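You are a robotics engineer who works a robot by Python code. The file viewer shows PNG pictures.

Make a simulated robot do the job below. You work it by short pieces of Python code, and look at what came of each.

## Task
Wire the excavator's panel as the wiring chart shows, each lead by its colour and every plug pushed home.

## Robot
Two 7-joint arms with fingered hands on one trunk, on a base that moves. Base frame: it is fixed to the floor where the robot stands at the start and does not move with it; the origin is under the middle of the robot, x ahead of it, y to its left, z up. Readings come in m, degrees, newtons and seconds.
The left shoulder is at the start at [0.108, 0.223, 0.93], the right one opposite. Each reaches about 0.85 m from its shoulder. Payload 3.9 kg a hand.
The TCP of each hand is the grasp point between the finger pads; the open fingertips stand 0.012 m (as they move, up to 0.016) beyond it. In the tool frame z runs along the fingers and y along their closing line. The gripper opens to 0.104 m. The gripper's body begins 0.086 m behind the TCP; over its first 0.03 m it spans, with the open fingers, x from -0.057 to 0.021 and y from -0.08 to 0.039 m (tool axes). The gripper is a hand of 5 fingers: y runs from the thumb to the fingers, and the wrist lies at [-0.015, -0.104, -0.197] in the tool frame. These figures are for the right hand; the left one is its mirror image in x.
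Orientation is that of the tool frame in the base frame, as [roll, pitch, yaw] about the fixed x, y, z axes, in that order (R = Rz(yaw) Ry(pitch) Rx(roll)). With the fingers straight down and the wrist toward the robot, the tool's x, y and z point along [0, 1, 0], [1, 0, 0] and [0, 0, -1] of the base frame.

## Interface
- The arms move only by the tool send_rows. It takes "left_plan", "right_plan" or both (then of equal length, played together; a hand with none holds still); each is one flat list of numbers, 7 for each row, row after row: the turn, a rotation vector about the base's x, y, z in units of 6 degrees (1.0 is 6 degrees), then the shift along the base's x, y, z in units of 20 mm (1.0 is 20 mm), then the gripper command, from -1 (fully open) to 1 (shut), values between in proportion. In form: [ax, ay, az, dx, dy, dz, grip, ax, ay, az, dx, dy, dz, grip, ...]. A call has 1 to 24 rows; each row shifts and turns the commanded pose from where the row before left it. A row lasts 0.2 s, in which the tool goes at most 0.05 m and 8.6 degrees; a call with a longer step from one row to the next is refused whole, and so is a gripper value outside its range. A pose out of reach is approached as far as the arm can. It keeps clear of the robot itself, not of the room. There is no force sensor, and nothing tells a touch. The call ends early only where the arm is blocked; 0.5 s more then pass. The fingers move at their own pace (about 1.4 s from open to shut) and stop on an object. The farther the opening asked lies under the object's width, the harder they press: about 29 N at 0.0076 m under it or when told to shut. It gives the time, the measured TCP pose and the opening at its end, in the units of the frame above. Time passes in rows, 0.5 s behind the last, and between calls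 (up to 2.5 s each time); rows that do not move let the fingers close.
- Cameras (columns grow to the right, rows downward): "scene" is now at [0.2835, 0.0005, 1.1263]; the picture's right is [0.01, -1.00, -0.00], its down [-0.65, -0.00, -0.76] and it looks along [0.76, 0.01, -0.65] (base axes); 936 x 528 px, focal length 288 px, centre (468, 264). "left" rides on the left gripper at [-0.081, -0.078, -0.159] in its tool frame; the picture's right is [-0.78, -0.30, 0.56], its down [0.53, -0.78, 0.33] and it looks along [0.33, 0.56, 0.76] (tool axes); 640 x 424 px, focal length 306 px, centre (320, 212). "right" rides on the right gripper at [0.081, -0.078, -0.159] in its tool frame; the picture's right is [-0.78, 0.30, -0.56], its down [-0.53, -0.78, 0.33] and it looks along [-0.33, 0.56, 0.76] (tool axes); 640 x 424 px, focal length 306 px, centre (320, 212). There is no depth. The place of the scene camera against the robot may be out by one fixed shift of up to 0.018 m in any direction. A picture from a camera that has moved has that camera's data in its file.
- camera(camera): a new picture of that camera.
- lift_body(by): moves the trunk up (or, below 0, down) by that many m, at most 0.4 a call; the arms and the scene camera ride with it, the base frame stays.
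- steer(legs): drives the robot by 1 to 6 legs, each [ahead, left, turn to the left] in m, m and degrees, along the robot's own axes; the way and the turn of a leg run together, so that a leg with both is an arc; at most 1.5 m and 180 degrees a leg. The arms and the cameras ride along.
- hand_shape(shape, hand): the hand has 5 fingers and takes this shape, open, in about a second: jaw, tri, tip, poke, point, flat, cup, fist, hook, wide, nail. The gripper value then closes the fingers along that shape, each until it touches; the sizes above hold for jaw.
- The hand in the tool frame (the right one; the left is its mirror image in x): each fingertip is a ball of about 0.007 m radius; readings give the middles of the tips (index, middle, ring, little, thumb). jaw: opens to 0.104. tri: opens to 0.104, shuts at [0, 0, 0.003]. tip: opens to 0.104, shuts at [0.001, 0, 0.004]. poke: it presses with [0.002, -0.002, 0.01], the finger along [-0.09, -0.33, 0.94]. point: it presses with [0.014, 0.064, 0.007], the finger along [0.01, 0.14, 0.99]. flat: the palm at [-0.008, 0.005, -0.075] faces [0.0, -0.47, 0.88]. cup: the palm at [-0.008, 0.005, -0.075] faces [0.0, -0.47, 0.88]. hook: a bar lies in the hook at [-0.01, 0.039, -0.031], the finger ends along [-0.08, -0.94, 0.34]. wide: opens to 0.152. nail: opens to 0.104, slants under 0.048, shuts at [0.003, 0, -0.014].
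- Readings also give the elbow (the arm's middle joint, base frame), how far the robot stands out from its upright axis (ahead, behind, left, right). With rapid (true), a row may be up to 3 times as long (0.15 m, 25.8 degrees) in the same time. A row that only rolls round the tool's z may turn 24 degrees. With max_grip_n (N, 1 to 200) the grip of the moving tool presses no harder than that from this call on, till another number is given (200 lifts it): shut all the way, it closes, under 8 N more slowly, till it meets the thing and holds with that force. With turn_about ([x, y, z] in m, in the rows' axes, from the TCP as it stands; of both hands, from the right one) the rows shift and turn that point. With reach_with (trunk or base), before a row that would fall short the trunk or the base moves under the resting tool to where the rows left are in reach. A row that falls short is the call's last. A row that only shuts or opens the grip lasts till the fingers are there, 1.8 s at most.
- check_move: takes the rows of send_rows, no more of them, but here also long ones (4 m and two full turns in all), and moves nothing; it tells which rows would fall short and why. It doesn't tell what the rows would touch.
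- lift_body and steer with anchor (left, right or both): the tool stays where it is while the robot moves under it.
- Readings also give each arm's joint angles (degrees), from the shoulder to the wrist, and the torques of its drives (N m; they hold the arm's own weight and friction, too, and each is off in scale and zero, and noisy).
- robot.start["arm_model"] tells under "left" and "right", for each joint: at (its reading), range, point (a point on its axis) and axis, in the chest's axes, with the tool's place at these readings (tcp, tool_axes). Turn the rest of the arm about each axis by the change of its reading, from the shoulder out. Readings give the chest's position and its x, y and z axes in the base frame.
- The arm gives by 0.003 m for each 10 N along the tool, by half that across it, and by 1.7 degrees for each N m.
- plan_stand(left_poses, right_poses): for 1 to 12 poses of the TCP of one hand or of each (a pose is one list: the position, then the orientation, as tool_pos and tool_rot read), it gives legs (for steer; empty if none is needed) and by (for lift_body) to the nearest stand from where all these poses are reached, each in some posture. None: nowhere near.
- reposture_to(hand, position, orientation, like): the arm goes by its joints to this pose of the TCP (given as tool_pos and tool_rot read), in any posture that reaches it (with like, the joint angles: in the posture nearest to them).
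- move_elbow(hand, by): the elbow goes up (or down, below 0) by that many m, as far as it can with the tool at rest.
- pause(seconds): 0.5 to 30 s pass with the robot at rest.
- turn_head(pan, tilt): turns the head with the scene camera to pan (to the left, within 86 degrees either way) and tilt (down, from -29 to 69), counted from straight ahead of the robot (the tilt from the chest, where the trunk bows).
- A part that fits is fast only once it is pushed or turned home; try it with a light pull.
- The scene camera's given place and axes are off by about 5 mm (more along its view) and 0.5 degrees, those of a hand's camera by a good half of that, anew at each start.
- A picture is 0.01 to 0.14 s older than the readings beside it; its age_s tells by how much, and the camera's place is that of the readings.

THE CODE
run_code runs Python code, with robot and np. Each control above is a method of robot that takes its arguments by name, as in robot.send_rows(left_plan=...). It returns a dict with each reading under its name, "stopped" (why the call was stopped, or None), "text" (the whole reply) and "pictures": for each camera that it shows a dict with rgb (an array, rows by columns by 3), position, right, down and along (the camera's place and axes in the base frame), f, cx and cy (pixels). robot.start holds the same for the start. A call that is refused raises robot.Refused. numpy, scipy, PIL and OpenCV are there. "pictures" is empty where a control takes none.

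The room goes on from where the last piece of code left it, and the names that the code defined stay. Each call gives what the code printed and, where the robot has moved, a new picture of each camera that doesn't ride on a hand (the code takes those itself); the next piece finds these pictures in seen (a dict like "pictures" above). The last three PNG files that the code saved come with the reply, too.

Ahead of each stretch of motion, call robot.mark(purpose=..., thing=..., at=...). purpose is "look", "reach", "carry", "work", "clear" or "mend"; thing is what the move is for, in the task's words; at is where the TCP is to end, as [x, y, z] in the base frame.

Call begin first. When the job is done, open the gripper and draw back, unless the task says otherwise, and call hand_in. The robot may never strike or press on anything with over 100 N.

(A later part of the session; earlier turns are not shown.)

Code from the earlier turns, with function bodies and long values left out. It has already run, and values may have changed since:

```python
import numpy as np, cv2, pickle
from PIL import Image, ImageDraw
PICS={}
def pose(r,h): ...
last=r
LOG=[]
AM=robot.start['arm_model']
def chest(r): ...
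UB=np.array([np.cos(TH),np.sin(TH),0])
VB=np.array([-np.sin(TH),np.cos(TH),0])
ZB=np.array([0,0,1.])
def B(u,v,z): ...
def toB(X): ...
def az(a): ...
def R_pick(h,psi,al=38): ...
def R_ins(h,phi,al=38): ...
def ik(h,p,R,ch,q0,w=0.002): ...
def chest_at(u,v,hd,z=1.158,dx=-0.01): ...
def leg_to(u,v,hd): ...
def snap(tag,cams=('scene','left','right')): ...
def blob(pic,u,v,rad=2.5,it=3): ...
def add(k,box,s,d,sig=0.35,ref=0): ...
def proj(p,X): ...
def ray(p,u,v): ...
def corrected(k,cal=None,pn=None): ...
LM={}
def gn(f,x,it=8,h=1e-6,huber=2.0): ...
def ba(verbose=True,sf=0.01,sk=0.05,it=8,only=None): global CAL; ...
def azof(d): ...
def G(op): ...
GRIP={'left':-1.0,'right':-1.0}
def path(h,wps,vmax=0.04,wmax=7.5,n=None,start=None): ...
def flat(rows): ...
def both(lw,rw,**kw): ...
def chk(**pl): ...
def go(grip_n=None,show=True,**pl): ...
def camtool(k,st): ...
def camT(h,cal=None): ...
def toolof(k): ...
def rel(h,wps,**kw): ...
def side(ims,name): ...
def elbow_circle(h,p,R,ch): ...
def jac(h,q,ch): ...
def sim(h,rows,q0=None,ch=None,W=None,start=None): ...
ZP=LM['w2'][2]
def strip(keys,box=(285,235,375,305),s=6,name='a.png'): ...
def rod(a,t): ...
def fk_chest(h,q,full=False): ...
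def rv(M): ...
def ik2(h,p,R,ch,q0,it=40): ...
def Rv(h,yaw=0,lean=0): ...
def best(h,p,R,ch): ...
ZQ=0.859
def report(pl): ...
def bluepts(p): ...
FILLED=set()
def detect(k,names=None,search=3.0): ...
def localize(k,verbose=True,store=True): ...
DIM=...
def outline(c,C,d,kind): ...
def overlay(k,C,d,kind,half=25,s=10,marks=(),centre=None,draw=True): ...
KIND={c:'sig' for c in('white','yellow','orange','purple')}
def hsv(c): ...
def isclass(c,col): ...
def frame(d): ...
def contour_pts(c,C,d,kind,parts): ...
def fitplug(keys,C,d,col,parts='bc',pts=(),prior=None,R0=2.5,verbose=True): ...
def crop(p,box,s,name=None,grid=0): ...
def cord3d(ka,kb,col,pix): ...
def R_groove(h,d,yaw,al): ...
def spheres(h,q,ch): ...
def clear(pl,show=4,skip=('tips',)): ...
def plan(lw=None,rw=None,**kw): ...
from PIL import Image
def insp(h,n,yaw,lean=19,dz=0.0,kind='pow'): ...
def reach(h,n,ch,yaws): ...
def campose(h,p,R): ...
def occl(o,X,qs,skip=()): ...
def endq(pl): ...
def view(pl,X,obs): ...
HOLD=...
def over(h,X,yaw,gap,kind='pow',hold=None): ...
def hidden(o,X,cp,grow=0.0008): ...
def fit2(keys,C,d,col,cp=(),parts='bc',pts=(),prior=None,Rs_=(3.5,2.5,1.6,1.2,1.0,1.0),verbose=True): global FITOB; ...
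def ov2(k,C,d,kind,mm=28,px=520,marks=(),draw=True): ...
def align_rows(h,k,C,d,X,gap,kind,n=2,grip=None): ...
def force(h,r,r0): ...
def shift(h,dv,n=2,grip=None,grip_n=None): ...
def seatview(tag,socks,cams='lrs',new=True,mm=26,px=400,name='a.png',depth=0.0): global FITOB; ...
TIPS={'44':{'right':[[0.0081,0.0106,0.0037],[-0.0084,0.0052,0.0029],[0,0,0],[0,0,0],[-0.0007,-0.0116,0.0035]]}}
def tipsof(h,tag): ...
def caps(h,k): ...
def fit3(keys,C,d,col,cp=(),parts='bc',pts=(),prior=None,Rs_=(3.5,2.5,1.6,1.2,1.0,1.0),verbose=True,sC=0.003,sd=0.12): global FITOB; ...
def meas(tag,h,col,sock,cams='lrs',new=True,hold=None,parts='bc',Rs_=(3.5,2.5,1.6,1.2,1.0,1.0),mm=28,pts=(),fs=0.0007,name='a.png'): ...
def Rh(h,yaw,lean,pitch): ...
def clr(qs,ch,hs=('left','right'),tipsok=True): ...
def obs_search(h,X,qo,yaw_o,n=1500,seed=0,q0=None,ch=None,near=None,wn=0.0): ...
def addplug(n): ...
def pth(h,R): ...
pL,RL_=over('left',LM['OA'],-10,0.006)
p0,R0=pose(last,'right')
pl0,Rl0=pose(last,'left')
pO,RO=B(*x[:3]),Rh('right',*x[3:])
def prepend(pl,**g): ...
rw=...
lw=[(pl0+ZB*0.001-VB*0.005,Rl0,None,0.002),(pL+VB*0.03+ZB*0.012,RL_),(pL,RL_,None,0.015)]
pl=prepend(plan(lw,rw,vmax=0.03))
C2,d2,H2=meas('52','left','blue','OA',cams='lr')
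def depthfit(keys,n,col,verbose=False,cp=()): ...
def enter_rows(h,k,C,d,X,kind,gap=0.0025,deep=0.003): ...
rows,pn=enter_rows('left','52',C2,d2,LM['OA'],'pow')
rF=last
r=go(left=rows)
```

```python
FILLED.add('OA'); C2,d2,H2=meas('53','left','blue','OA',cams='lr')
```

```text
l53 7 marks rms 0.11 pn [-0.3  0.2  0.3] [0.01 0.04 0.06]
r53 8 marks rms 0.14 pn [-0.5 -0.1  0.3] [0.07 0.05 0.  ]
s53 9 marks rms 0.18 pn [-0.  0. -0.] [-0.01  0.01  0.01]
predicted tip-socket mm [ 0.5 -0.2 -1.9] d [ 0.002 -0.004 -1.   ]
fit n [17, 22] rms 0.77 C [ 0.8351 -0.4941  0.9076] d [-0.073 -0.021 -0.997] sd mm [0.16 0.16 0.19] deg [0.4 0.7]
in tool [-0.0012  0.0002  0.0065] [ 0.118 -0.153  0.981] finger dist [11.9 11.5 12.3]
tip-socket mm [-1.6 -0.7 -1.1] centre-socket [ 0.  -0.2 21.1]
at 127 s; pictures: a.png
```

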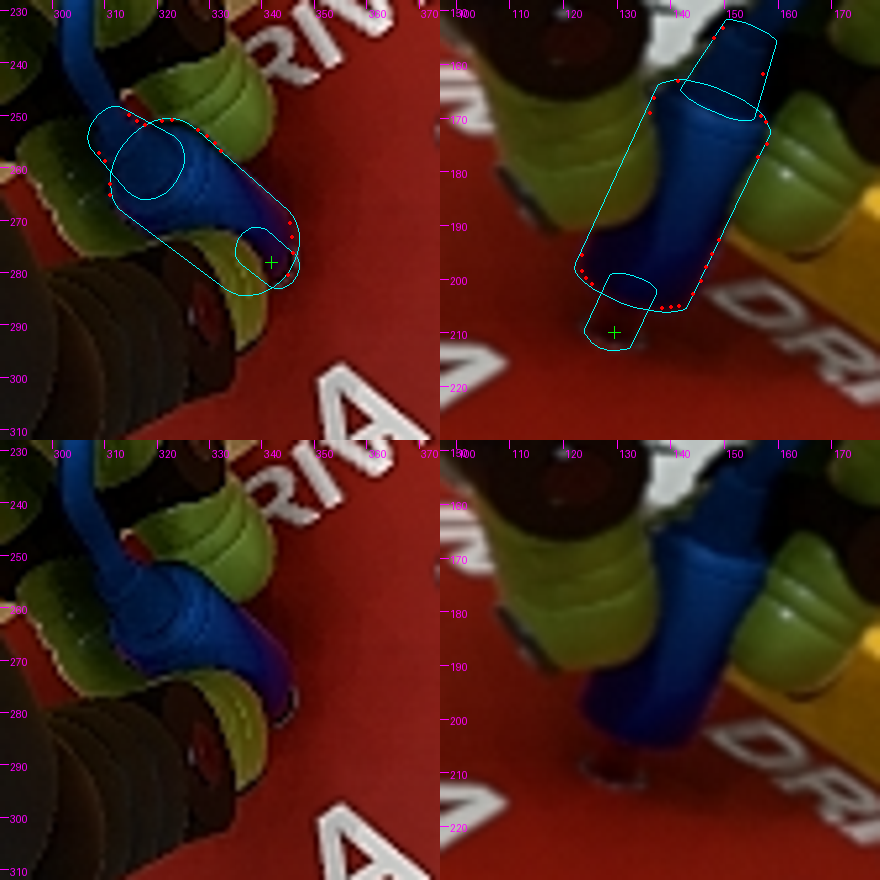

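```python
r=shift('left',-ZB*0.014-UB*0.0007,4,grip_n=20); print(force('left',r,rF))
```

```text
t 128.1 stopped None base [0.322, -0.1488, 12.6] chest [0.3052, -0.1536, 1.1594]
 moved mm [-3.2 -2.8 -4.7] asked [ -0.7  -0.  -14. ] F (array([-1.2, -1.2, 12.6]), array([-6.92,  2.09, -3.55, -0.61,  0.57, -0.97, -0.11])) open 0.003 [[-0.0093, 0.0125, 0.0052], [0.0106, -0.0014, 0.0005], [0.0008, -0.0053, 0.0002]]
(array([-1.3,  0. , 14.6]), array([-7.86,  1.34, -4.08, -0.68,  0.85, -1.07, -0.21]))
at 128 s; pictures: scene
```

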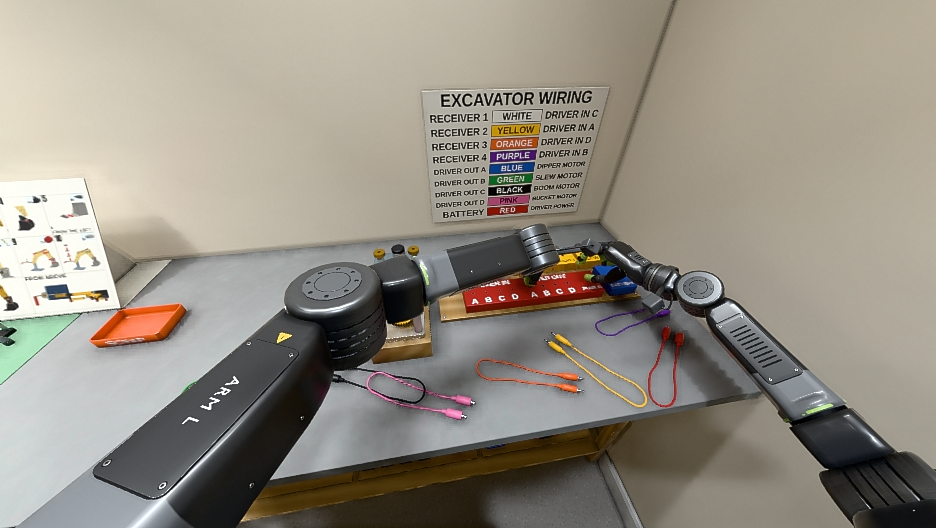

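```python
def gapof(tag,h,n,col,cams='lr'):
    seatview(tag,[n],cams=cams,px=440); TIPS[tag]={hh:last[hh+'_fingertips'] for hh in('left','right')}
    kind=KIND[col]; hh=DIM[kind]['lb']/2; X=LM[n]; pT,RT=toolof(h[0]+tag); C0=pT+RT@HOLD[h][0]; print('by hold gap',round((C0[2]-X[2]-hh)*1000,1),'offset',(toB(C0-X)[:2]*1000).round(1))
    def pr(C,d):
        P=C+d*((X[2]-C[2])/d[2]); return (P-X)[:2]/0.0004
    out=[]
    for g in sorted({0.0005,max(0.0005,C0[2]-X[2]-hh+0.001)}):
        C,d=fit3([c+tag for c in cams],X+ZB*(hh+g),-ZB,col,caps(h,tag),prior=pr,Rs_=(2.5,1.6,1.2,1.0,1.0),verbose=False,sd=0.04)
        print(n,'gap mm',round((C[2]-X[2]-hh)*1000,2),'tilt',toB(d)[:2].round(3),[len(v) for v in FITOB.values()])
gapof('54','left','OA','blue')
```

```text
by hold gap 1.4 offset [-2.9 -2.1]
OA gap mm 5.48 tilt [-0.073  0.059] [14, 8]
OA gap mm 5.37 tilt [-0.021  0.064] [14, 9]
at 128 s; pictures: a.png
```

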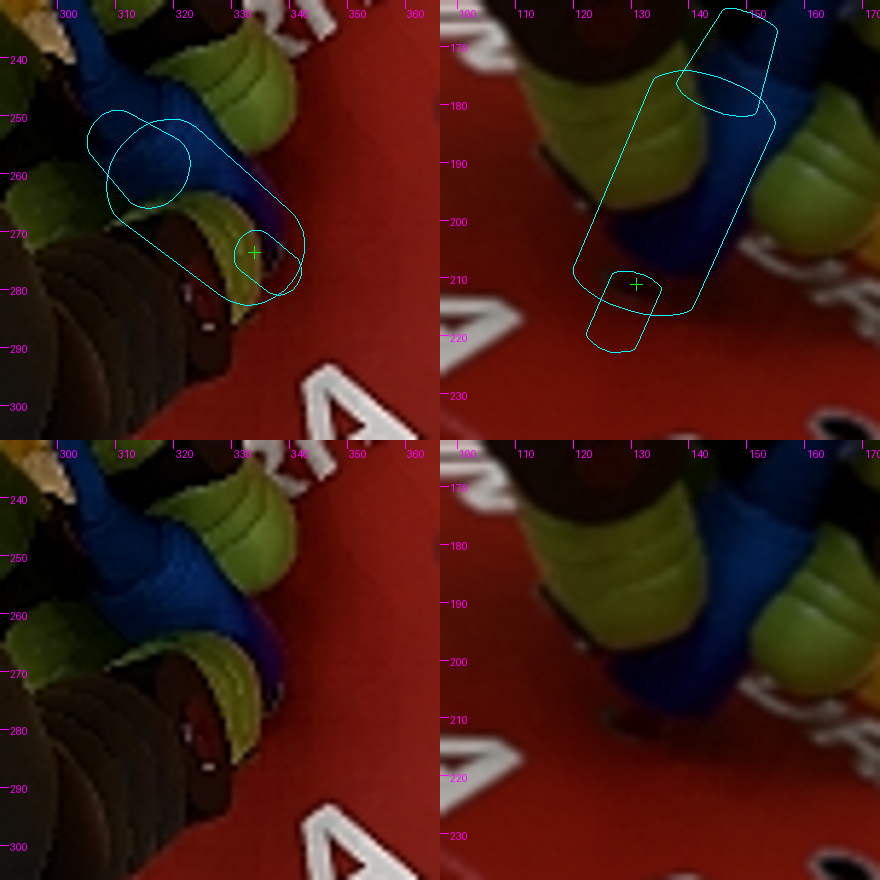

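```python
def infit(tag,h,n,col,g0,cams='lr',d0=-ZB,name='a.png',sd=0.15):
    kind=KIND[col]; hh=DIM[kind]['lb']/2; X=LM[n]; K=[c+tag for c in cams]
    def pr(C,d):
        P=C+d*((X[2]-0.001-C[2])/d[2]); return (P-X)[:2]/0.0004
    C,d=fit3(K,X-d0*(hh+g0),d0,col,caps(h,tag),prior=pr,Rs_=(2.5,1.6,1.2,1.0,1.0),sd=sd)
    print(n,'gap mm',round((np.linalg.norm(C-X)-hh)*1000,2),'centre off',(toB(C-X)[:2]*1000).round(1))
    a=[ov2(k,C,d,kind,px=440,marks=[X]) for k in K]; b=[ov2(k,C,d,kind,px=440,draw=False) for k in K]
    o=Image.new('RGB',(440*len(K),880))
    for i in range(len(K)): o.paste(a[i],(440*i,0)); o.paste(b[i],(440*i,440))
    if name: o.save(name)
    return C,d
C3,d3=infit('54','left','OA','blue',0.0055,d0=B(-0.08,0.1,-1)/np.linalg.norm(B(-0.08,0.1,-1)))
pT,RT=toolof('l54'); print(RT.T@(C3-pT),RT.T@d3)
```

```text
fit n [12, 9] rms 0.64 C [ 0.8371 -0.4953  0.9051] d [-0.095  0.056 -0.994] sd mm [0.24 0.19 0.29] deg [0.7 1. ]
OA gap mm 5.51 centre off [ 2.1 -1.5]
[0.0001 0.0057 0.0036] [ 0.1944 -0.1928  0.9618]
at 128 s; pictures: a.png
```

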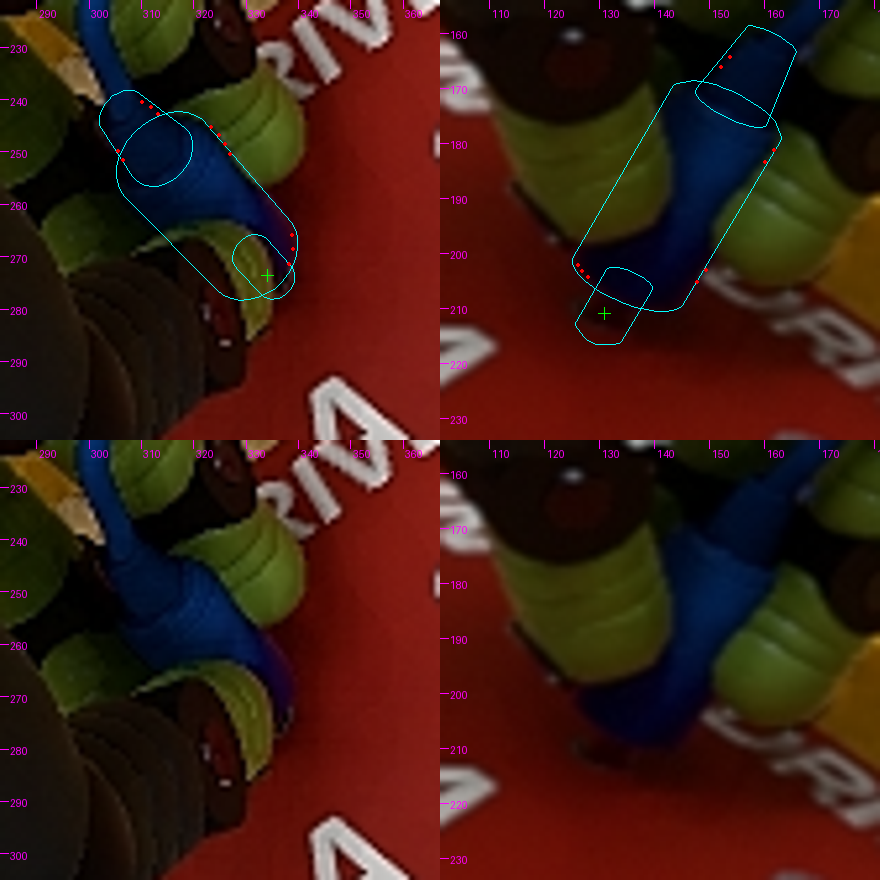

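```python
r=shift('left',B(-0.0025,0.002,-0.004),3); print(force('left',r,rF))
```

```text
t 128.9 stopped None base [0.322, -0.1488, 12.6] chest [0.3056, -0.1541, 1.1593]
 moved mm [-1.3  0.4 -4.4] asked [-2.5  2.  -4. ] F (array([ 0.1, -3.3, -0.9]), array([ 0.42,  1.78, -0.35, -0.69, -0.11, -0.51, -0.04])) open 0.0035 [[-0.0088, 0.012, 0.0053], [0.0106, -0.001, -0.0009], [-0.0001, -0.004, -0.0001]]
(array([-1.2, -3.2, 13.7]), array([-7.44,  3.12, -4.43, -1.37,  0.74, -1.58, -0.25]))
at 129 s; pictures: scene
```

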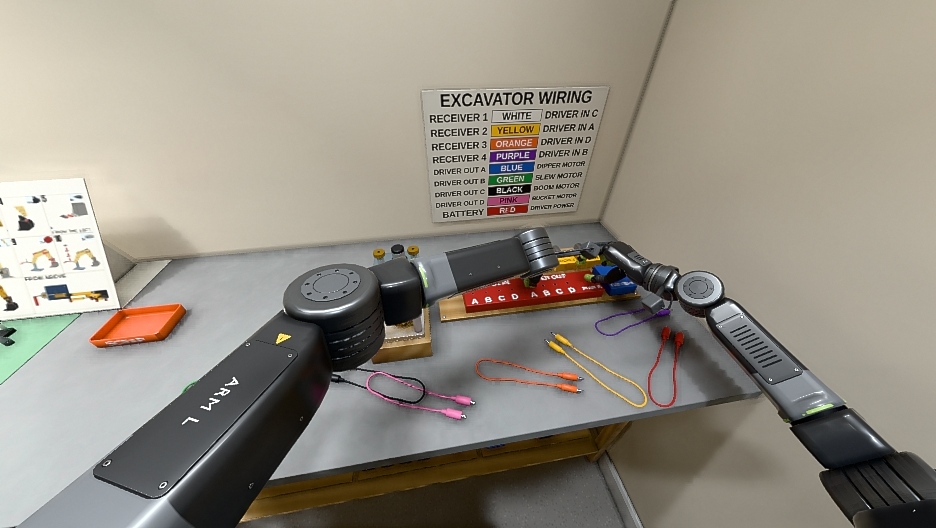

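```python
def shot(tag):
    snap(tag); TIPS[tag]={hh:last[hh+'_fingertips'] for hh in('left','right')}
    for c in 'lrs': localize(c+tag,verbose=False)
shot('55'); C3,d3=infit('55','left','OA','blue',0.003)
```

```text
fit n [8, 4] rms 0.46 C [ 0.8357 -0.4946  0.9034] d [-0.037  0.057 -0.998] sd mm [0.3  0.23 0.4 ] deg [0.8 1.3]
OA gap mm 3.61 centre off [ 0.6 -0.8]
at 129 s; pictures: a.png
```

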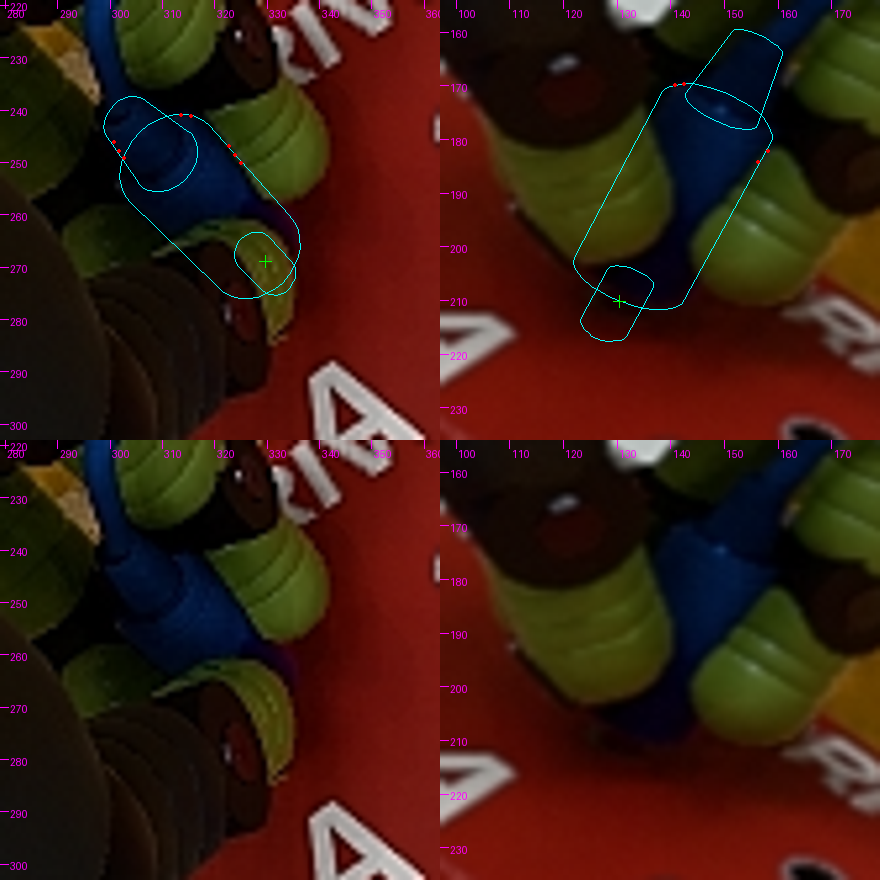

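```python
ts=[l['t'] for l in LOG]; idx={t:i for i,t in enumerate(ts)}
steps={'right':[(116.5,117.5,(0,-0.0003,-0.008)),(117.5,118.6,(0,0,-0.008)),(118.6,119.5,(-0.001,0,-0.009)),(119.5,120.3,(-0.0005,0.001,-0.006)),(120.3,121.2,(0.002,0,0.013)),(121.2,121.9,(-0.003,0,0.005))],
       'left':[(127.0,128.1,(-0.0007,0,-0.014)),(128.1,128.9,(-0.0025,0.002,-0.004))]}
A=[];b=[]
for h,S in steps.items():
    cum=np.zeros(3); r0=LOG[idx[S[0][0]]]
    for t0,t1,dv in S:
        r1=LOG[idx[t1]]; cum=cum+B(*dv); (pa,Ra),(pb,Rb)=pose(r0,h),pose(r1,h)
        dx=np.r_[pb-pa-cum,rv(Rb@Ra.T)]; J,_,_,_=jac(h,np.array(r1[h+'_joint angles']),chest(r1)); dt=np.array(r1[h+'_joint torques'])-np.array(r0[h+'_joint torques'])
        (ca,Ca),(cb,Cb)=chest(r0),chest(r1); w=rv(Cb@Ca.T); tr=np.r_[cb-ca+np.cross(w,pa-ca),w]
        print(h,t1,'dx mm',(toB(dx[:3])*1000).round(1),'deg',np.degrees(toB(dx[3:])).round(1),'trunk',(toB(tr[:3])*1000).round(1),np.degrees(toB(w)).round(2),'dt',dt.round(1))
        Wt=np.r_[1,1,1,.3,.3,.3]; A.append(np.c_[-(J*dt)*Wt[:,None]]); b.append((dx-tr)*Wt)
A=np.vstack(A); b=np.concatenate(b)
from scipy.optimize import nnls
c,res=nnls(A,b); print('deg/Nm',np.degrees(c).round(3),res/np.sqrt(len(b)),np.sqrt((b**2).mean()))
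```

```text
right 117.5 dx mm [ 0.1 -0.   2.5] deg [0. 0. 0.] trunk [-0.7 -1.1  0.6] [-0.02 -0.08 -0.  ] dt [-2.6 -0.3 -0.7 -0.8  0.  -0.1 -0. ]
right 118.6 dx mm [0.6 0.6 6.6] deg [ 0.1 -0.3 -0. ] trunk [-3.  -0.3  1.4] [-0.03 -0.13 -0.  ] dt [-6.2 -0.6 -2.8 -2.3  0.  -0.9 -0.1]
right 119.5 dx mm [ 2.3 -0.8 10.4] deg [-0.1 -0.6 -0.1] trunk [-2.5 -0.5  1.8] [-0.03 -0.18 -0.02] dt [-9.4 -2.9 -4.6 -2.2  0.6 -1.4  0. ]
right 120.3 dx mm [-1.4 -1.4  9.8] deg [ 0.2 -0.6 -0.2] trunk [-4.5 -0.4  1.9] [-0.03 -0.24 -0.01] dt [-9.6 -2.1 -4.4 -2.4  0.1 -0.7 -0. ]
right 121.2 dx mm [-3.4  0.8 -2.4] deg [0.1 0.4 0.1] trunk [-2.4  0.3  2.4] [-0.02 -0.14  0.01] dt [ 1.4 -0.2  0.9 -0.5 -0.6  1.5  0.1]
right 121.9 dx mm [-1.9  0.5 -7.1] deg [ 0.   0.6 -0. ] trunk [-0.4 -1.2 -0.1] [ 0.01 -0.03  0.01] dt [ 2.8  0.9  2.1  1.7 -0.2  1.2  0.2]
left 128.1 dx mm [-2.5 -2.8  9.3] deg [-0.3 -0.4 -0. ] trunk [-3.4  1.7  0.8] [-0.05 -0.13 -0.01] dt [-6.9  2.1 -3.6 -0.6  0.6 -1.  -0.1]
left 128.9 dx mm [-1.3 -4.4  8.9] deg [-0.4 -0.5 -0.3] trunk [-3.2  1.2  0.5] [-0.02 -0.12 -0.01] dt [-6.5  3.9 -3.9 -1.3  0.5 -1.5 -0.2]
deg/Nm [0.054 0.034 0.085 0.019 0.31  0.183 0.   ] 0.001397022165033061 0.0033570508180104756
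at 129 s; pictures: none, as the robot has not moved
```

```python
pT,RT=toolof('l55'); cmd=pT+B(0.0013,0.0044,-0.0102)
Pb=LM['OA']+B(0.0008,-0.001,0.0036+0.0265+0.007); tb=Pb-RT@np.array([0,0.001,0.004]); print(toB(pT),toB(cmd),toB(tb))
def rows_from(pts,grips,start):
    P=np.vstack([start]+list(pts)); o=np.zeros((len(pts),7)); o[:,3:6]=np.diff(P,axis=0)/0.02; o[:,6]=grips; return o
un=pT+B(-0.0005,0.001,-0.001)
rows=rows_from([(cmd+un)/2,un,un,un+(tb-un)*0.4,un+(tb-un)*0.85,tb,tb],[1,1,G(0.02),G(0.02),G(0.02),G(0.02),1],cmd)
robot.mark(purpose='work',thing='press the blue plug home in DRIVER OUT A',at=[float(x) for x in tb-ZB*0.006])
r=go(grip_n=8,left=rows); print(force('left',r,rF),np.array(r['left_fingertips'])[[0,1,4]])
```

```text
[ 0.8288 -0.494   0.9038] [ 0.8301 -0.4896  0.8936] [ 0.8346 -0.494   0.9275]
t 132.4 stopped None base [0.322, -0.1488, 12.6] chest [0.3091, -0.1527, 1.1592]
  left [0.9448, -0.2213, 0.9279] [175.1, 8.6, 96.8] open 0.0002 q [87.7, -15.0, -90.7, 51.0, 49.4, -62.4, 73.8] elbow [0.6227, 0.038, 1.1284]
(array([1. , 0.4, 0.6]), array([-0.47, -0.86, -0.18,  0.19,  0.37, -0.11, -0.05])) [[-0.0094  0.0015  0.004 ]
 [ 0.0093  0.0037  0.0036]
 [-0.0004 -0.0125  0.0041]]
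at 132 s; pictures: scene
```

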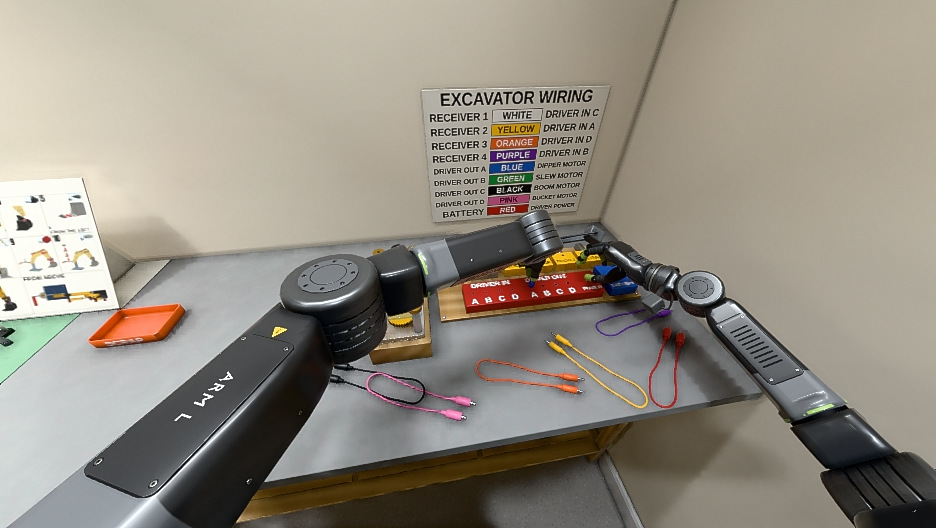

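```python
shot('56'); C3,d3=infit('56','left','OA','blue',0.0035); print(toB(toolof('l56')[0]))
```

```text
fit n [10, 16] rms 0.51 C [ 0.8345 -0.4949  0.9045] d [ 0.014  0.046 -0.999] sd mm [0.24 0.25 0.29] deg [0.6 1.4]
OA gap mm 4.71 centre off [-0.5 -1. ]
[ 0.8358 -0.4939  0.9289]
at 133 s; pictures: a.png
```

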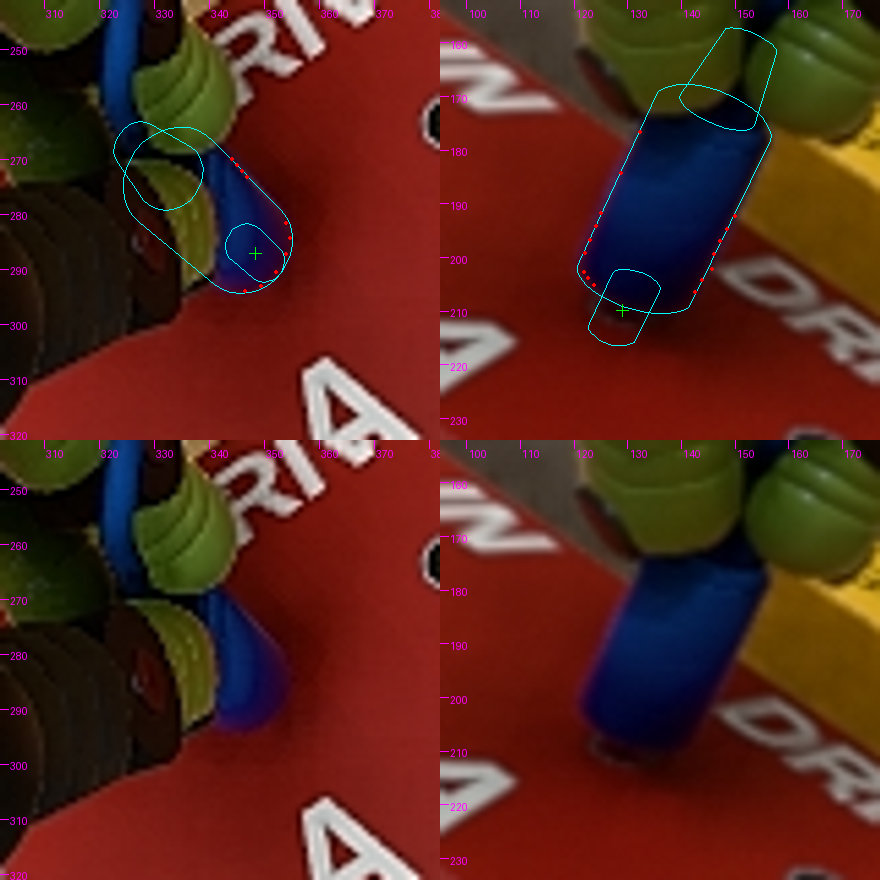

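```python
rF=last; r=shift('left',B(0,0.0005,-0.020),5,grip_n=10)
```

```text
t 134.4 stopped None base [0.322, -0.1488, 12.6] chest [0.3069, -0.1526, 1.1592]
 moved mm [ 1.7  3.1 -5.9] asked [  0.    0.5 -20. ] F (array([ 2.9,  1.3, 19.4]), array([-11.86,  -0.75,  -4.53,   1.31,   2.16,  -0.81,  -0.13])) open 0.0002 [[-0.0094, 0.0015, 0.004], [0.0092, 0.004, 0.0026], [-0.0003, -0.0102, 0.0037]]
at 134 s; pictures: scene
```

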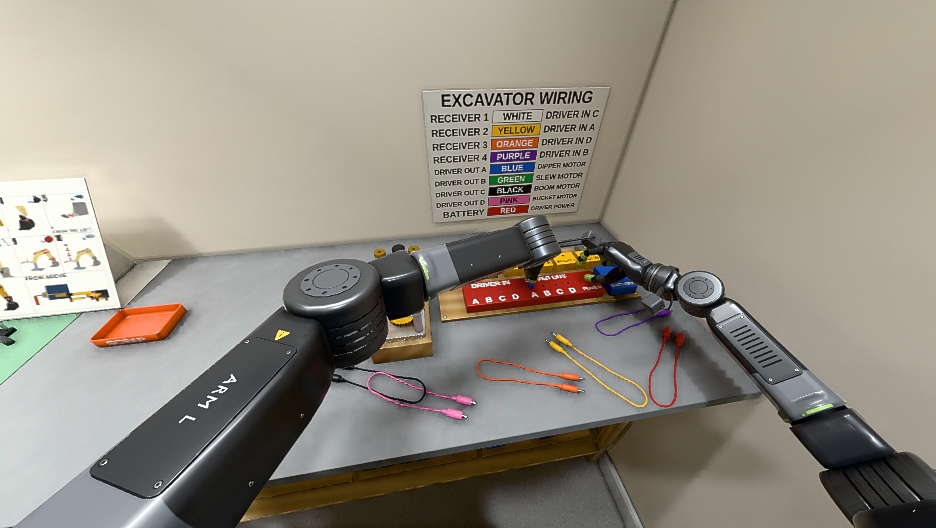

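```python
shot('57'); C3,d3=infit('57','left','OA','blue',0.001); print(toB(toolof('l57')[0]))
```

```text
fit n [11, 17] rms 0.41 C [ 0.8346 -0.4942  0.8996] d [ 0.007  0.019 -1.   ] sd mm [0.51 0.61 0.24] deg [0.9 3.7]
OA gap mm -0.13 centre off [-0.5 -0.3]
[ 0.8367 -0.4922  0.9221]
at 134 s; pictures: a.png
```

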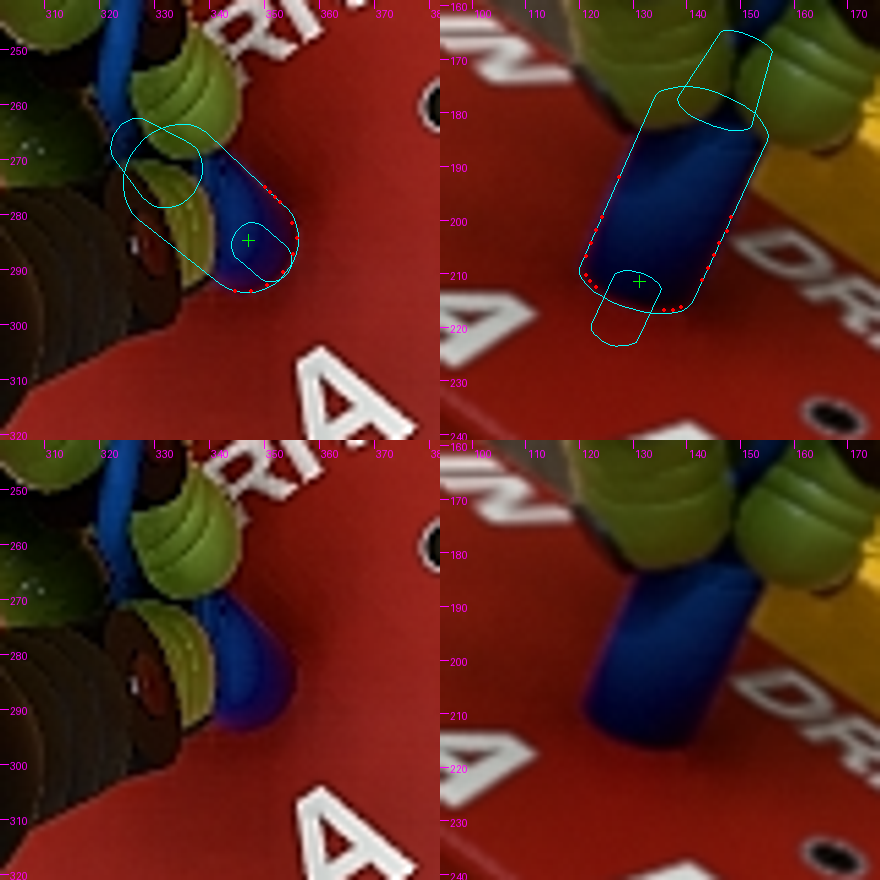

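```python
import linecache
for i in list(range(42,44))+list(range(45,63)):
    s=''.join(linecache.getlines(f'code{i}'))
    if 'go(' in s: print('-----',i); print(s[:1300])
for l in LOG:
    if 85<l['t']<110: print(l['t'],toB(np.array(l['right_tool_pos'])).round(3),l['right_tool_rot'],l['right_opening'],'| L',toB(np.array(l['left_tool_pos'])).round(3),l['left_tool_rot'],l['left_opening'])
```

```text
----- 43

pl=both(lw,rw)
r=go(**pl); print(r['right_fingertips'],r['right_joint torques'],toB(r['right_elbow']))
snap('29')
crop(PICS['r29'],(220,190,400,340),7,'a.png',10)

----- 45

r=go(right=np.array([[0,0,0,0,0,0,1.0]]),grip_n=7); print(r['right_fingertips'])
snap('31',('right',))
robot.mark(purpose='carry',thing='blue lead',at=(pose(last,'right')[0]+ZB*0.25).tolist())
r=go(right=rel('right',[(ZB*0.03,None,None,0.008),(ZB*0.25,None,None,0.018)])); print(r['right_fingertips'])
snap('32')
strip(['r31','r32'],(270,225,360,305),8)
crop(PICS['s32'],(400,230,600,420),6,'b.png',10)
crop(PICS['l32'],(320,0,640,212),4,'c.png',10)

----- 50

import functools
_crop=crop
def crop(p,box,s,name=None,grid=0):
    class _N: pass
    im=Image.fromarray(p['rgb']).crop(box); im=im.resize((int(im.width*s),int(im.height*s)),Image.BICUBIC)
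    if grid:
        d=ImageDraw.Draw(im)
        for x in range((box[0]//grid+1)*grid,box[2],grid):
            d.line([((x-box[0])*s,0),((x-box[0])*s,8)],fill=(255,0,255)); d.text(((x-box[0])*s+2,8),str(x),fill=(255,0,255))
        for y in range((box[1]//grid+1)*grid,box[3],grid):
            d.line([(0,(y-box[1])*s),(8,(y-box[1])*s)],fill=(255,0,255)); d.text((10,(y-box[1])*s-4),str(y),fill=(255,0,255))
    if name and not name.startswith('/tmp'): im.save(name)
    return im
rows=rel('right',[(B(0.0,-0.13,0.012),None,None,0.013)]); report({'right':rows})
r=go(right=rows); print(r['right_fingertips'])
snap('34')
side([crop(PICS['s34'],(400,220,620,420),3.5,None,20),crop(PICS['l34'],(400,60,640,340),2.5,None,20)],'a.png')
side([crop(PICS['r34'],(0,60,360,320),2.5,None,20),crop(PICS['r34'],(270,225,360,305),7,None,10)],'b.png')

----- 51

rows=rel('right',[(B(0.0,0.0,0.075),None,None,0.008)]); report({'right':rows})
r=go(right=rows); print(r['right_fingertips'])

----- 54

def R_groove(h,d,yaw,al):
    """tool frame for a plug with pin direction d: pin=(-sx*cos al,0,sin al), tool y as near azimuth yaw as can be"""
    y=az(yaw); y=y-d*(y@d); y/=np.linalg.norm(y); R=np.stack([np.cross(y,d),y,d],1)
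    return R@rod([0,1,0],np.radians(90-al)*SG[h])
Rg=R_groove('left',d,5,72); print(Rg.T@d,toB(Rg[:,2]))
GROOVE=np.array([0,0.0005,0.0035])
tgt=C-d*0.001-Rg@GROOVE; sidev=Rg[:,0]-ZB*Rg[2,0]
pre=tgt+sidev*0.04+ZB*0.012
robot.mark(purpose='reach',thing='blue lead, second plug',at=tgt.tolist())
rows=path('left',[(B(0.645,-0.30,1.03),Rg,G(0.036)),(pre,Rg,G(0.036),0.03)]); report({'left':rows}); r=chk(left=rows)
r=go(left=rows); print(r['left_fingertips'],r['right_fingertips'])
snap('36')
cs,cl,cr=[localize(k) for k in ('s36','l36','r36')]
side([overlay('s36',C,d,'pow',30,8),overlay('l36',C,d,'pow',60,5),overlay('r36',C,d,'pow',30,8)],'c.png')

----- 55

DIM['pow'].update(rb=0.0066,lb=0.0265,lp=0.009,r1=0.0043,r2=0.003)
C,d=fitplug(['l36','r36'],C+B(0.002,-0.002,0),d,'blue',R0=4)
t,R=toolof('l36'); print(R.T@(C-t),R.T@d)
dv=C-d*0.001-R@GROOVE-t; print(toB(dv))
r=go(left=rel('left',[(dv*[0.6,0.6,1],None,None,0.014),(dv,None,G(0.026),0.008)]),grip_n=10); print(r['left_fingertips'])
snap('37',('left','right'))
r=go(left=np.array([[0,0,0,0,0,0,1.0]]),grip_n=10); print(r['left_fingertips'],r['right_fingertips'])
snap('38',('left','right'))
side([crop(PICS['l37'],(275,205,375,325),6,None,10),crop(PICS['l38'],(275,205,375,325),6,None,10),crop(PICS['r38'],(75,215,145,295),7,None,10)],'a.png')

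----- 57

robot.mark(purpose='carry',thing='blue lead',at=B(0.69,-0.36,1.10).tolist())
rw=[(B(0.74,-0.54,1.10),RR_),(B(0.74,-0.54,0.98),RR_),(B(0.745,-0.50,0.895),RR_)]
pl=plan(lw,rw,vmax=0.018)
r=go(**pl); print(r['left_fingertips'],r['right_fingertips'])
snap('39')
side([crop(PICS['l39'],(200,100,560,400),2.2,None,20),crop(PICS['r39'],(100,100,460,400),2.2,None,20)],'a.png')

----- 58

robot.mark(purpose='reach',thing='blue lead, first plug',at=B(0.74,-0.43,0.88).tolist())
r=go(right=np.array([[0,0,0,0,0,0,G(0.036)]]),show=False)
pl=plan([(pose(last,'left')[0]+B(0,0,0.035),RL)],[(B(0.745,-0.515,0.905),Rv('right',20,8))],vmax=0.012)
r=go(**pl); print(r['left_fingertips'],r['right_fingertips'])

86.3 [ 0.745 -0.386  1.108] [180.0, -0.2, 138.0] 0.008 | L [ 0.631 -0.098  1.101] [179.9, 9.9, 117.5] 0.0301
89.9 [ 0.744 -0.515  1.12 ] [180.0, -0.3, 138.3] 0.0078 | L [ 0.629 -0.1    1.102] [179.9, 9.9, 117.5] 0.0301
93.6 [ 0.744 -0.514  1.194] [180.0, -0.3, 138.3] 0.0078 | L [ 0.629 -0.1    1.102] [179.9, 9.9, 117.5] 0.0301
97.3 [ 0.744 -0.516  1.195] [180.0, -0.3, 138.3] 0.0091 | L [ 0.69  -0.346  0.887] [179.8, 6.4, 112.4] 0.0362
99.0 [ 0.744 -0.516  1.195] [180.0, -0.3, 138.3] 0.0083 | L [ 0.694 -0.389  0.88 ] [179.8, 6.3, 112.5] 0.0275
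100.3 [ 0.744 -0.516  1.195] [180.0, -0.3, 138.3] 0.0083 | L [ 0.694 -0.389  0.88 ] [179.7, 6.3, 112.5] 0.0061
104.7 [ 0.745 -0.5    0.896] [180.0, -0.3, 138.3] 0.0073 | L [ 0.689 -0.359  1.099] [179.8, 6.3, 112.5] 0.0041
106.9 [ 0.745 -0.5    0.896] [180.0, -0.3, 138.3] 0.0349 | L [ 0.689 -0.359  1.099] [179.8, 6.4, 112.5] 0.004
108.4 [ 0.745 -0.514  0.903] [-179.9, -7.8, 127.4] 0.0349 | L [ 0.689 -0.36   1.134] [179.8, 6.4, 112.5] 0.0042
at 134 s; pictures: none, as the robot has not moved
```

```python
addplug('OA')
def lying(keys,key,col,psi,verbose=True):
    z=ZP if KIND[col]=='sig' else ZQ
    C,d=fit3(keys,np.r_[LM[key][:2],z],az(psi),col,prior=lambda C,d:np.r_[(C[2]-z)/0.0004,d[2]/0.02],parts='bcp',verbose=verbose,sC=0.005); return C,d
for k in ['o1','o2']:
    C_,d_=lying(['l41','r41','s41','s57'],k,'orange',-105); print(k,toB(LM[k]),toB(C_),round(azof(d_),1))
def chain(h,segs,q0=None,start=None,ch=None):
    q=q0; st=start or pose(last,h)
    for name,wps in segs:
        rows=path(h,wps,vmax=0.03,start=st); o=sim(h,rows,q0=q,ch=ch); q=o[-1][0]; st=(wps[-1][0],wps[-1][1]); E=np.array([x[1] for x in o]); lo,hi=np.array(AM[h]['range']).T
        print(h[0],name,'q',q.round(),'elbow',E[-1].round(2),'minV',E[:,1].min().round(3),'minZ',E[:,2].min().round(2),'err',max(x[3] for x in o).round(4),'margin',min(np.minimum(x[0]-lo,hi-x[0]).min() for x in o).round())
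    return q
RA=Rv('right',-15)
q=chain('right',[('hover',[(B(0.72,-0.56,0.94),Rh('right',0,5,15)),(B(0.62,-0.475,0.89),RA)]),('pick',[(B(0.6145,-0.496,0.86),RA)]),('lift',[(B(0.62,-0.496,0.95),RA),(B(0.70,-0.50,1.19),RA)]),('swap',[(B(0.72,-0.53,1.1),RA),(B(0.72,-0.52,0.98),RA),(B(0.70,-0.48,0.895),RA)])])
```

```text
fit n [50, 15, 42, 44] rms 0.85 C [ 0.6146 -0.4979  0.8565] d [-0.352 -0.936  0.006] sd mm [0.04 0.11 0.19] deg [0.2 0.7]
o1 [ 0.6153 -0.496   0.8583] [ 0.6146 -0.4979  0.8565] -110.6
fit n [51, 6, 42, 42] rms 0.97 C [ 0.5934 -0.4863  0.8563] d [-0.361 -0.929 -0.085] sd mm [0.05 0.11 0.17] deg [0.3 0.7]
o2 [ 0.5932 -0.4861  0.8583] [ 0.5934 -0.4863  0.8563] -111.3
r hover q [  33.   46.  -39.  139.   26. -105.   65.] elbow [ 0.38 -0.7   0.96] minV -0.76 minZ 0.96 err 0.0 margin 5.0
r pick q [ 26.  52. -38. 138.  23. -96.  65.] elbow [ 0.34 -0.72  0.97] minV -0.719 minZ 0.96 err 0.0 margin 5.0
r lift q [ 100.   44.  -53.  108.   70. -115.   61.] elbow [ 0.49 -0.7   1.2 ] minV -0.726 minZ 0.97 err 0.0 margin 0.0
r swap q [ 64.  52. -69. 124.  38. -89.  76.] elbow [ 0.44 -0.72  1.06] minV -0.738 minZ 1.06 err 0.0 margin 2.0
at 134 s; pictures: none, as the robot has not moved
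```

```python
psi=-111; Co=B(0.6148,-0.497,0.8565); RA=Rv('right',psi+90); f=az(psi); y=RA[:,1]
hov=Co-f*0.024+y*0.0055; hov[2]=0.885
pT,RT=toolof('l57'); pl0=pT+ZB*0.004   # pose after the light pull and release
GRIP['left']=G(0.034)
pLw,RLw=B(0.655,-0.255,0.99),Rv('left',0,10)
lw=[(pl0+VB*0.025+ZB*0.012,RT,None,0.014),(pl0+VB*0.07+ZB*0.055-UB*0.03,RT),(B(0.73,-0.335,1.0),RLw),(pLw,RLw,G(0.036))]
p0,R0=pose(last,'right')
rw=[(p0+B(-0.035,0.015,0.008),Rh('right',12,8,30),None,0.012),(B(0.72,-0.53,0.935),Rh('right',-5,3,10)),(hov+ZB*0.012+UB*0.015,RA,G(0.022)),(hov,RA,G(0.022),0.015)]
a=path('left',lw,start=(pl0,RT),vmax=0.03); b=path('right',rw,vmax=0.03); n=max(len(a),len(b))
pl=dict(left=path('left',lw,start=(pl0,RT),vmax=0.03,n=n),right=path('right',rw,vmax=0.03,n=n)); report(pl); clear(pl,6); GRIP['left']=1.0
```

```text
left 13 q [ 92.  27. -85. 129.  54. -95. 106.] elbow end [0.61 0.09 1.16] minV -0.142 minZ 1.125 wrist [ 0.55 -0.21  1.18] err 0.0 margin 9.0
right 13 q [  34.   43.  -41.  137.   22. -108.   69.] elbow end [ 0.39 -0.69  0.95] minV -0.758 minZ 0.954 wrist [ 0.52 -0.45  1.08] err 0.0 margin 6.0
[(-0.018, 'l:pOA', 0, 'tips'), (0.017, 'l:gear', 12, 'fing'), (0.027, 'r:wallR', 3, 'elbow'), (0.039, 'arms', 7, ('cam', 'cam')), (0.061, 'r:panel', 0, 'thenar'), (0.072, 'l:pDipper', 0, 'fing')]
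at 134 s; pictures: none, as the robot has not moved
```

```python
robot.mark(purpose='work',thing='light pull on the blue plug in DRIVER OUT A',at=[float(x) for x in pT+ZB*0.002])
r=shift('left',B(0,-0.0005,0.018),4); print('vs free',force('left',r,rF))
shot('58'); C3,d3=infit('58','left','OA','blue',0.0005)
```

```text
t 135.6 stopped None base [0.322, -0.1488, 12.6] chest [0.3099, -0.1531, 1.1581]
 moved mm [-1.3 -2.6  2. ] asked [-0.  -0.5 18. ] F (array([ -1. ,  -0.8, -26.3]), array([15.34, -0.62,  6.33, -0.15, -2.52,  1.44,  0.32])) open 0.0002 [[-0.0096, 0.0028, 0.0041], [0.0093, 0.0044, 0.0042], [0.001, -0.01, 0.0023]]
vs free (array([ 2. ,  0.3, -6.9]), array([ 3.48, -1.37,  1.8 ,  1.16, -0.36,  0.63,  0.19]))
fit n [16, 17] rms 0.68 C [ 0.8351 -0.4943  0.8995] d [-0.032  0.009 -0.999] sd mm [0.32 0.32 0.22] deg [0.9 2.1]
OA gap mm -0.31 centre off [ 0.1 -0.4]
at 136 s; pictures: scene, a.png
```

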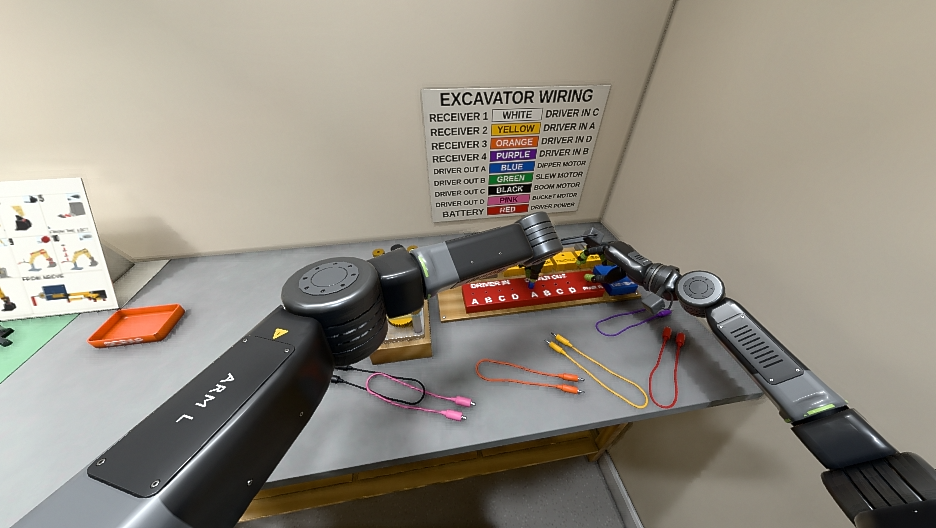

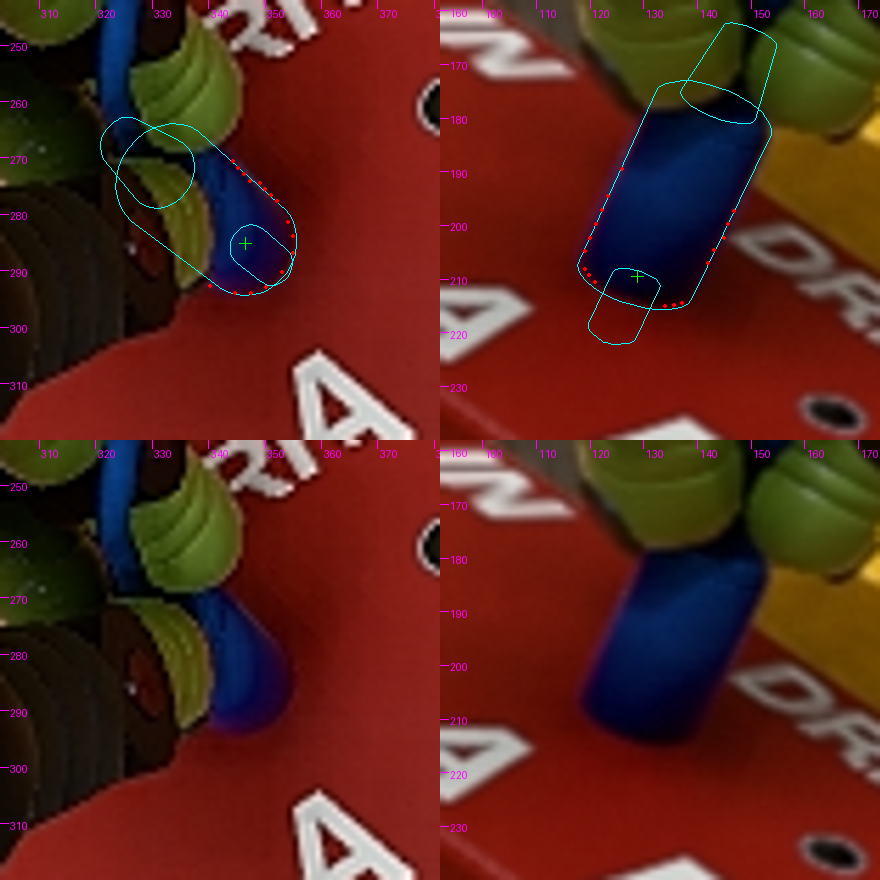

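```python
pT,RT=toolof('l58'); pl0=pT+ZB*0.004
GRIP['left']=G(0.028)
pLw,RLw=B(0.652,-0.255,1.015),Rv('left',0,10)
lw=[(pl0+VB*0.025+ZB*0.012,RT,None,0.014),(pl0+VB*0.07+ZB*0.055-UB*0.025,RT),(B(0.73,-0.335,1.01),RLw),(pLw,RLw,G(0.036))]
p0,R0=pose(last,'right')
rw=[(p0+B(-0.03,0.03,0.005),Rh('right',8,6,36),None,0.011),(B(0.72,-0.52,0.93),Rh('right',-8,2,14)),(hov+ZB*0.012+UB*0.015,RA,G(0.022)),(hov,RA,G(0.022),0.015)]
def both2(lw,rw,ls=None,rs=None,**kw):
    n=max(len(path('left',lw,start=ls,**kw)),len(path('right',rw,start=rs,**kw)))
    while True:
        a,b=path('left',lw,start=ls,n=n,**kw),path('right',rw,start=rs,n=n,**kw)
        if len(a)==len(b): break
        n=max(len(a),len(b))
    pl=dict(left=a,right=b); report(pl); clear(pl,5); return pl
pl=prepend(both2(lw,rw,(pl0,RT),vmax=0.03))
robot.mark(purpose='reach',thing='orange lead',at=[float(x) for x in hov])
r=go(**pl)
```

```text
left 14 q [ 95.  27. -82. 129.  59. -97. 106.] elbow end [0.62 0.09 1.17] minV -0.143 minZ 1.125 wrist [ 0.54 -0.21  1.2 ] err 0.0 margin 9.0
right 14 q [  26.   35.  -31.  138.   15. -113.   57.] elbow end [ 0.38 -0.65  0.91] minV -0.747 minZ 0.909 wrist [ 0.52 -0.45  1.08] err 0.0 margin 1.0
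[(-0.018, 'l:pOA', 0, 'tips'), (0.037, 'l:gear', 12, 'fing'), (0.038, 'r:wallR', 2, 'elbow'), (0.054, 'arms', 9, ('cam', 'cam')), (0.056, 'r:panel', 0, 'thenar')]
t 139.7 stopped None base [0.322, -0.1488, 12.6] chest [0.307, -0.1516, 1.1605]
  left [0.6966, -0.047, 1.0137] [179.9, 10.1, 107.1] open 0.0354 q [96.4, 27.4, -83.4, 129.2, 59.2, -95.8, 106.8] elbow [0.5591, 0.2676, 1.1786]
  right [0.7399, -0.2662, 0.8871] [-179.9, -0.3, 86.4] open 0.0218 q [26.5, 36.6, -31.8, 137.6, 16.6, -111.5, 59.7] elbow [0.5552, -0.5169, 0.9203]
at 140 s; pictures: scene
```

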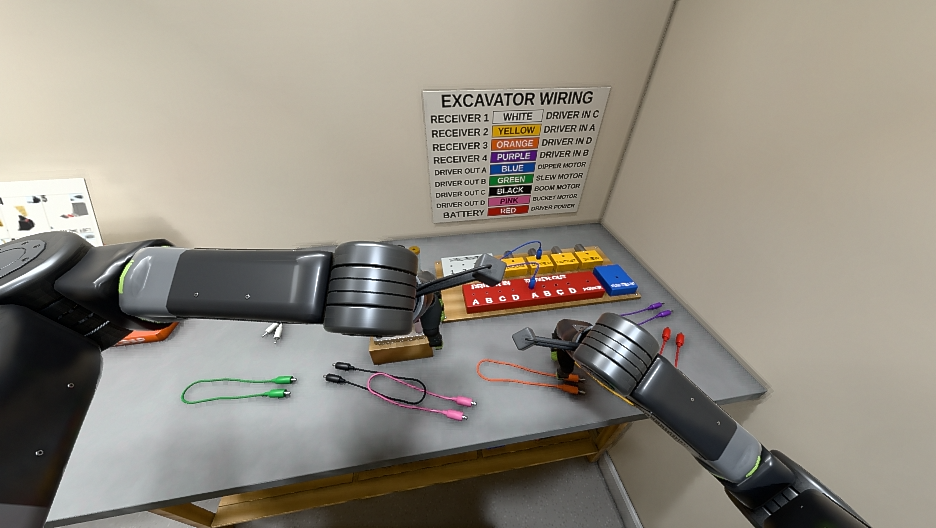

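```python
shot('59')
def showfit(items,keys,name='a.png',mm=40,px=500):
    ims=[]
    for k in keys:
        C,d,kind=items[0]; c=corrected(k); u,v=proj(c,C); half=max(10,int(mm*1e-3*c['f']/((C-c['position'])@c['along']))); s=px/(2*half); box=(int(u)-half,int(v)-half,int(u)+half,int(v)+half)
        im=crop(PICS[k],box,s,'/tmp/x.png',10); dr=ImageDraw.Draw(im)
        for C,d,kind in items:
            for o in outline(c,C,d,kind):
                q=[tuple((p-box[:2])*s) for p in o]; dr.line(q+q[:1],fill=(0,255,255),width=1)
        ims.append(im)
    side(ims,name)
def lying(keys,C,col,psi,cp=(),z=0.857,verbose=True):
    C,d=fit3(keys,np.r_[C[:2],z],az(psi),col,cp,prior=lambda C,d:np.r_[(C[2]-z)/0.0005,d[2]/0.02],parts='bcp',verbose=verbose,sC=0.005); return C,d
A1=lying(['r59'],Co,'orange',-111,caps('right','59')); A2=lying(['r59'],LM['o2'],'orange',-111,caps('right','59'))
showfit([A1+('sig',),A2+('sig',)],['r59','l59'],px=600)
side([crop(PICS['s59'],(400,190,680,420),3.2),Image.fromarray(PICS['l59']['rgb']).resize((960,636),Image.LANCZOS)],'b.png'); print(toB(toolof('r59')[0]),toB(hov))
```

```text
fit n [13] rms 0.34 C [ 0.6144 -0.4976  0.857 ] d [-0.341 -0.94   0.001] sd mm [0.23 0.46 0.5 ] deg [0.9 0.9]
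fit n [27] rms 0.5 C [ 0.5934 -0.4868  0.857 ] d [-0.404 -0.915  0.007] sd mm [0.13 0.32 0.49] deg [0.6 0.8]
[ 0.6264 -0.4751  0.8869] [ 0.6285 -0.4766  0.885 ]
at 140 s; pictures: a.png, b.png
```

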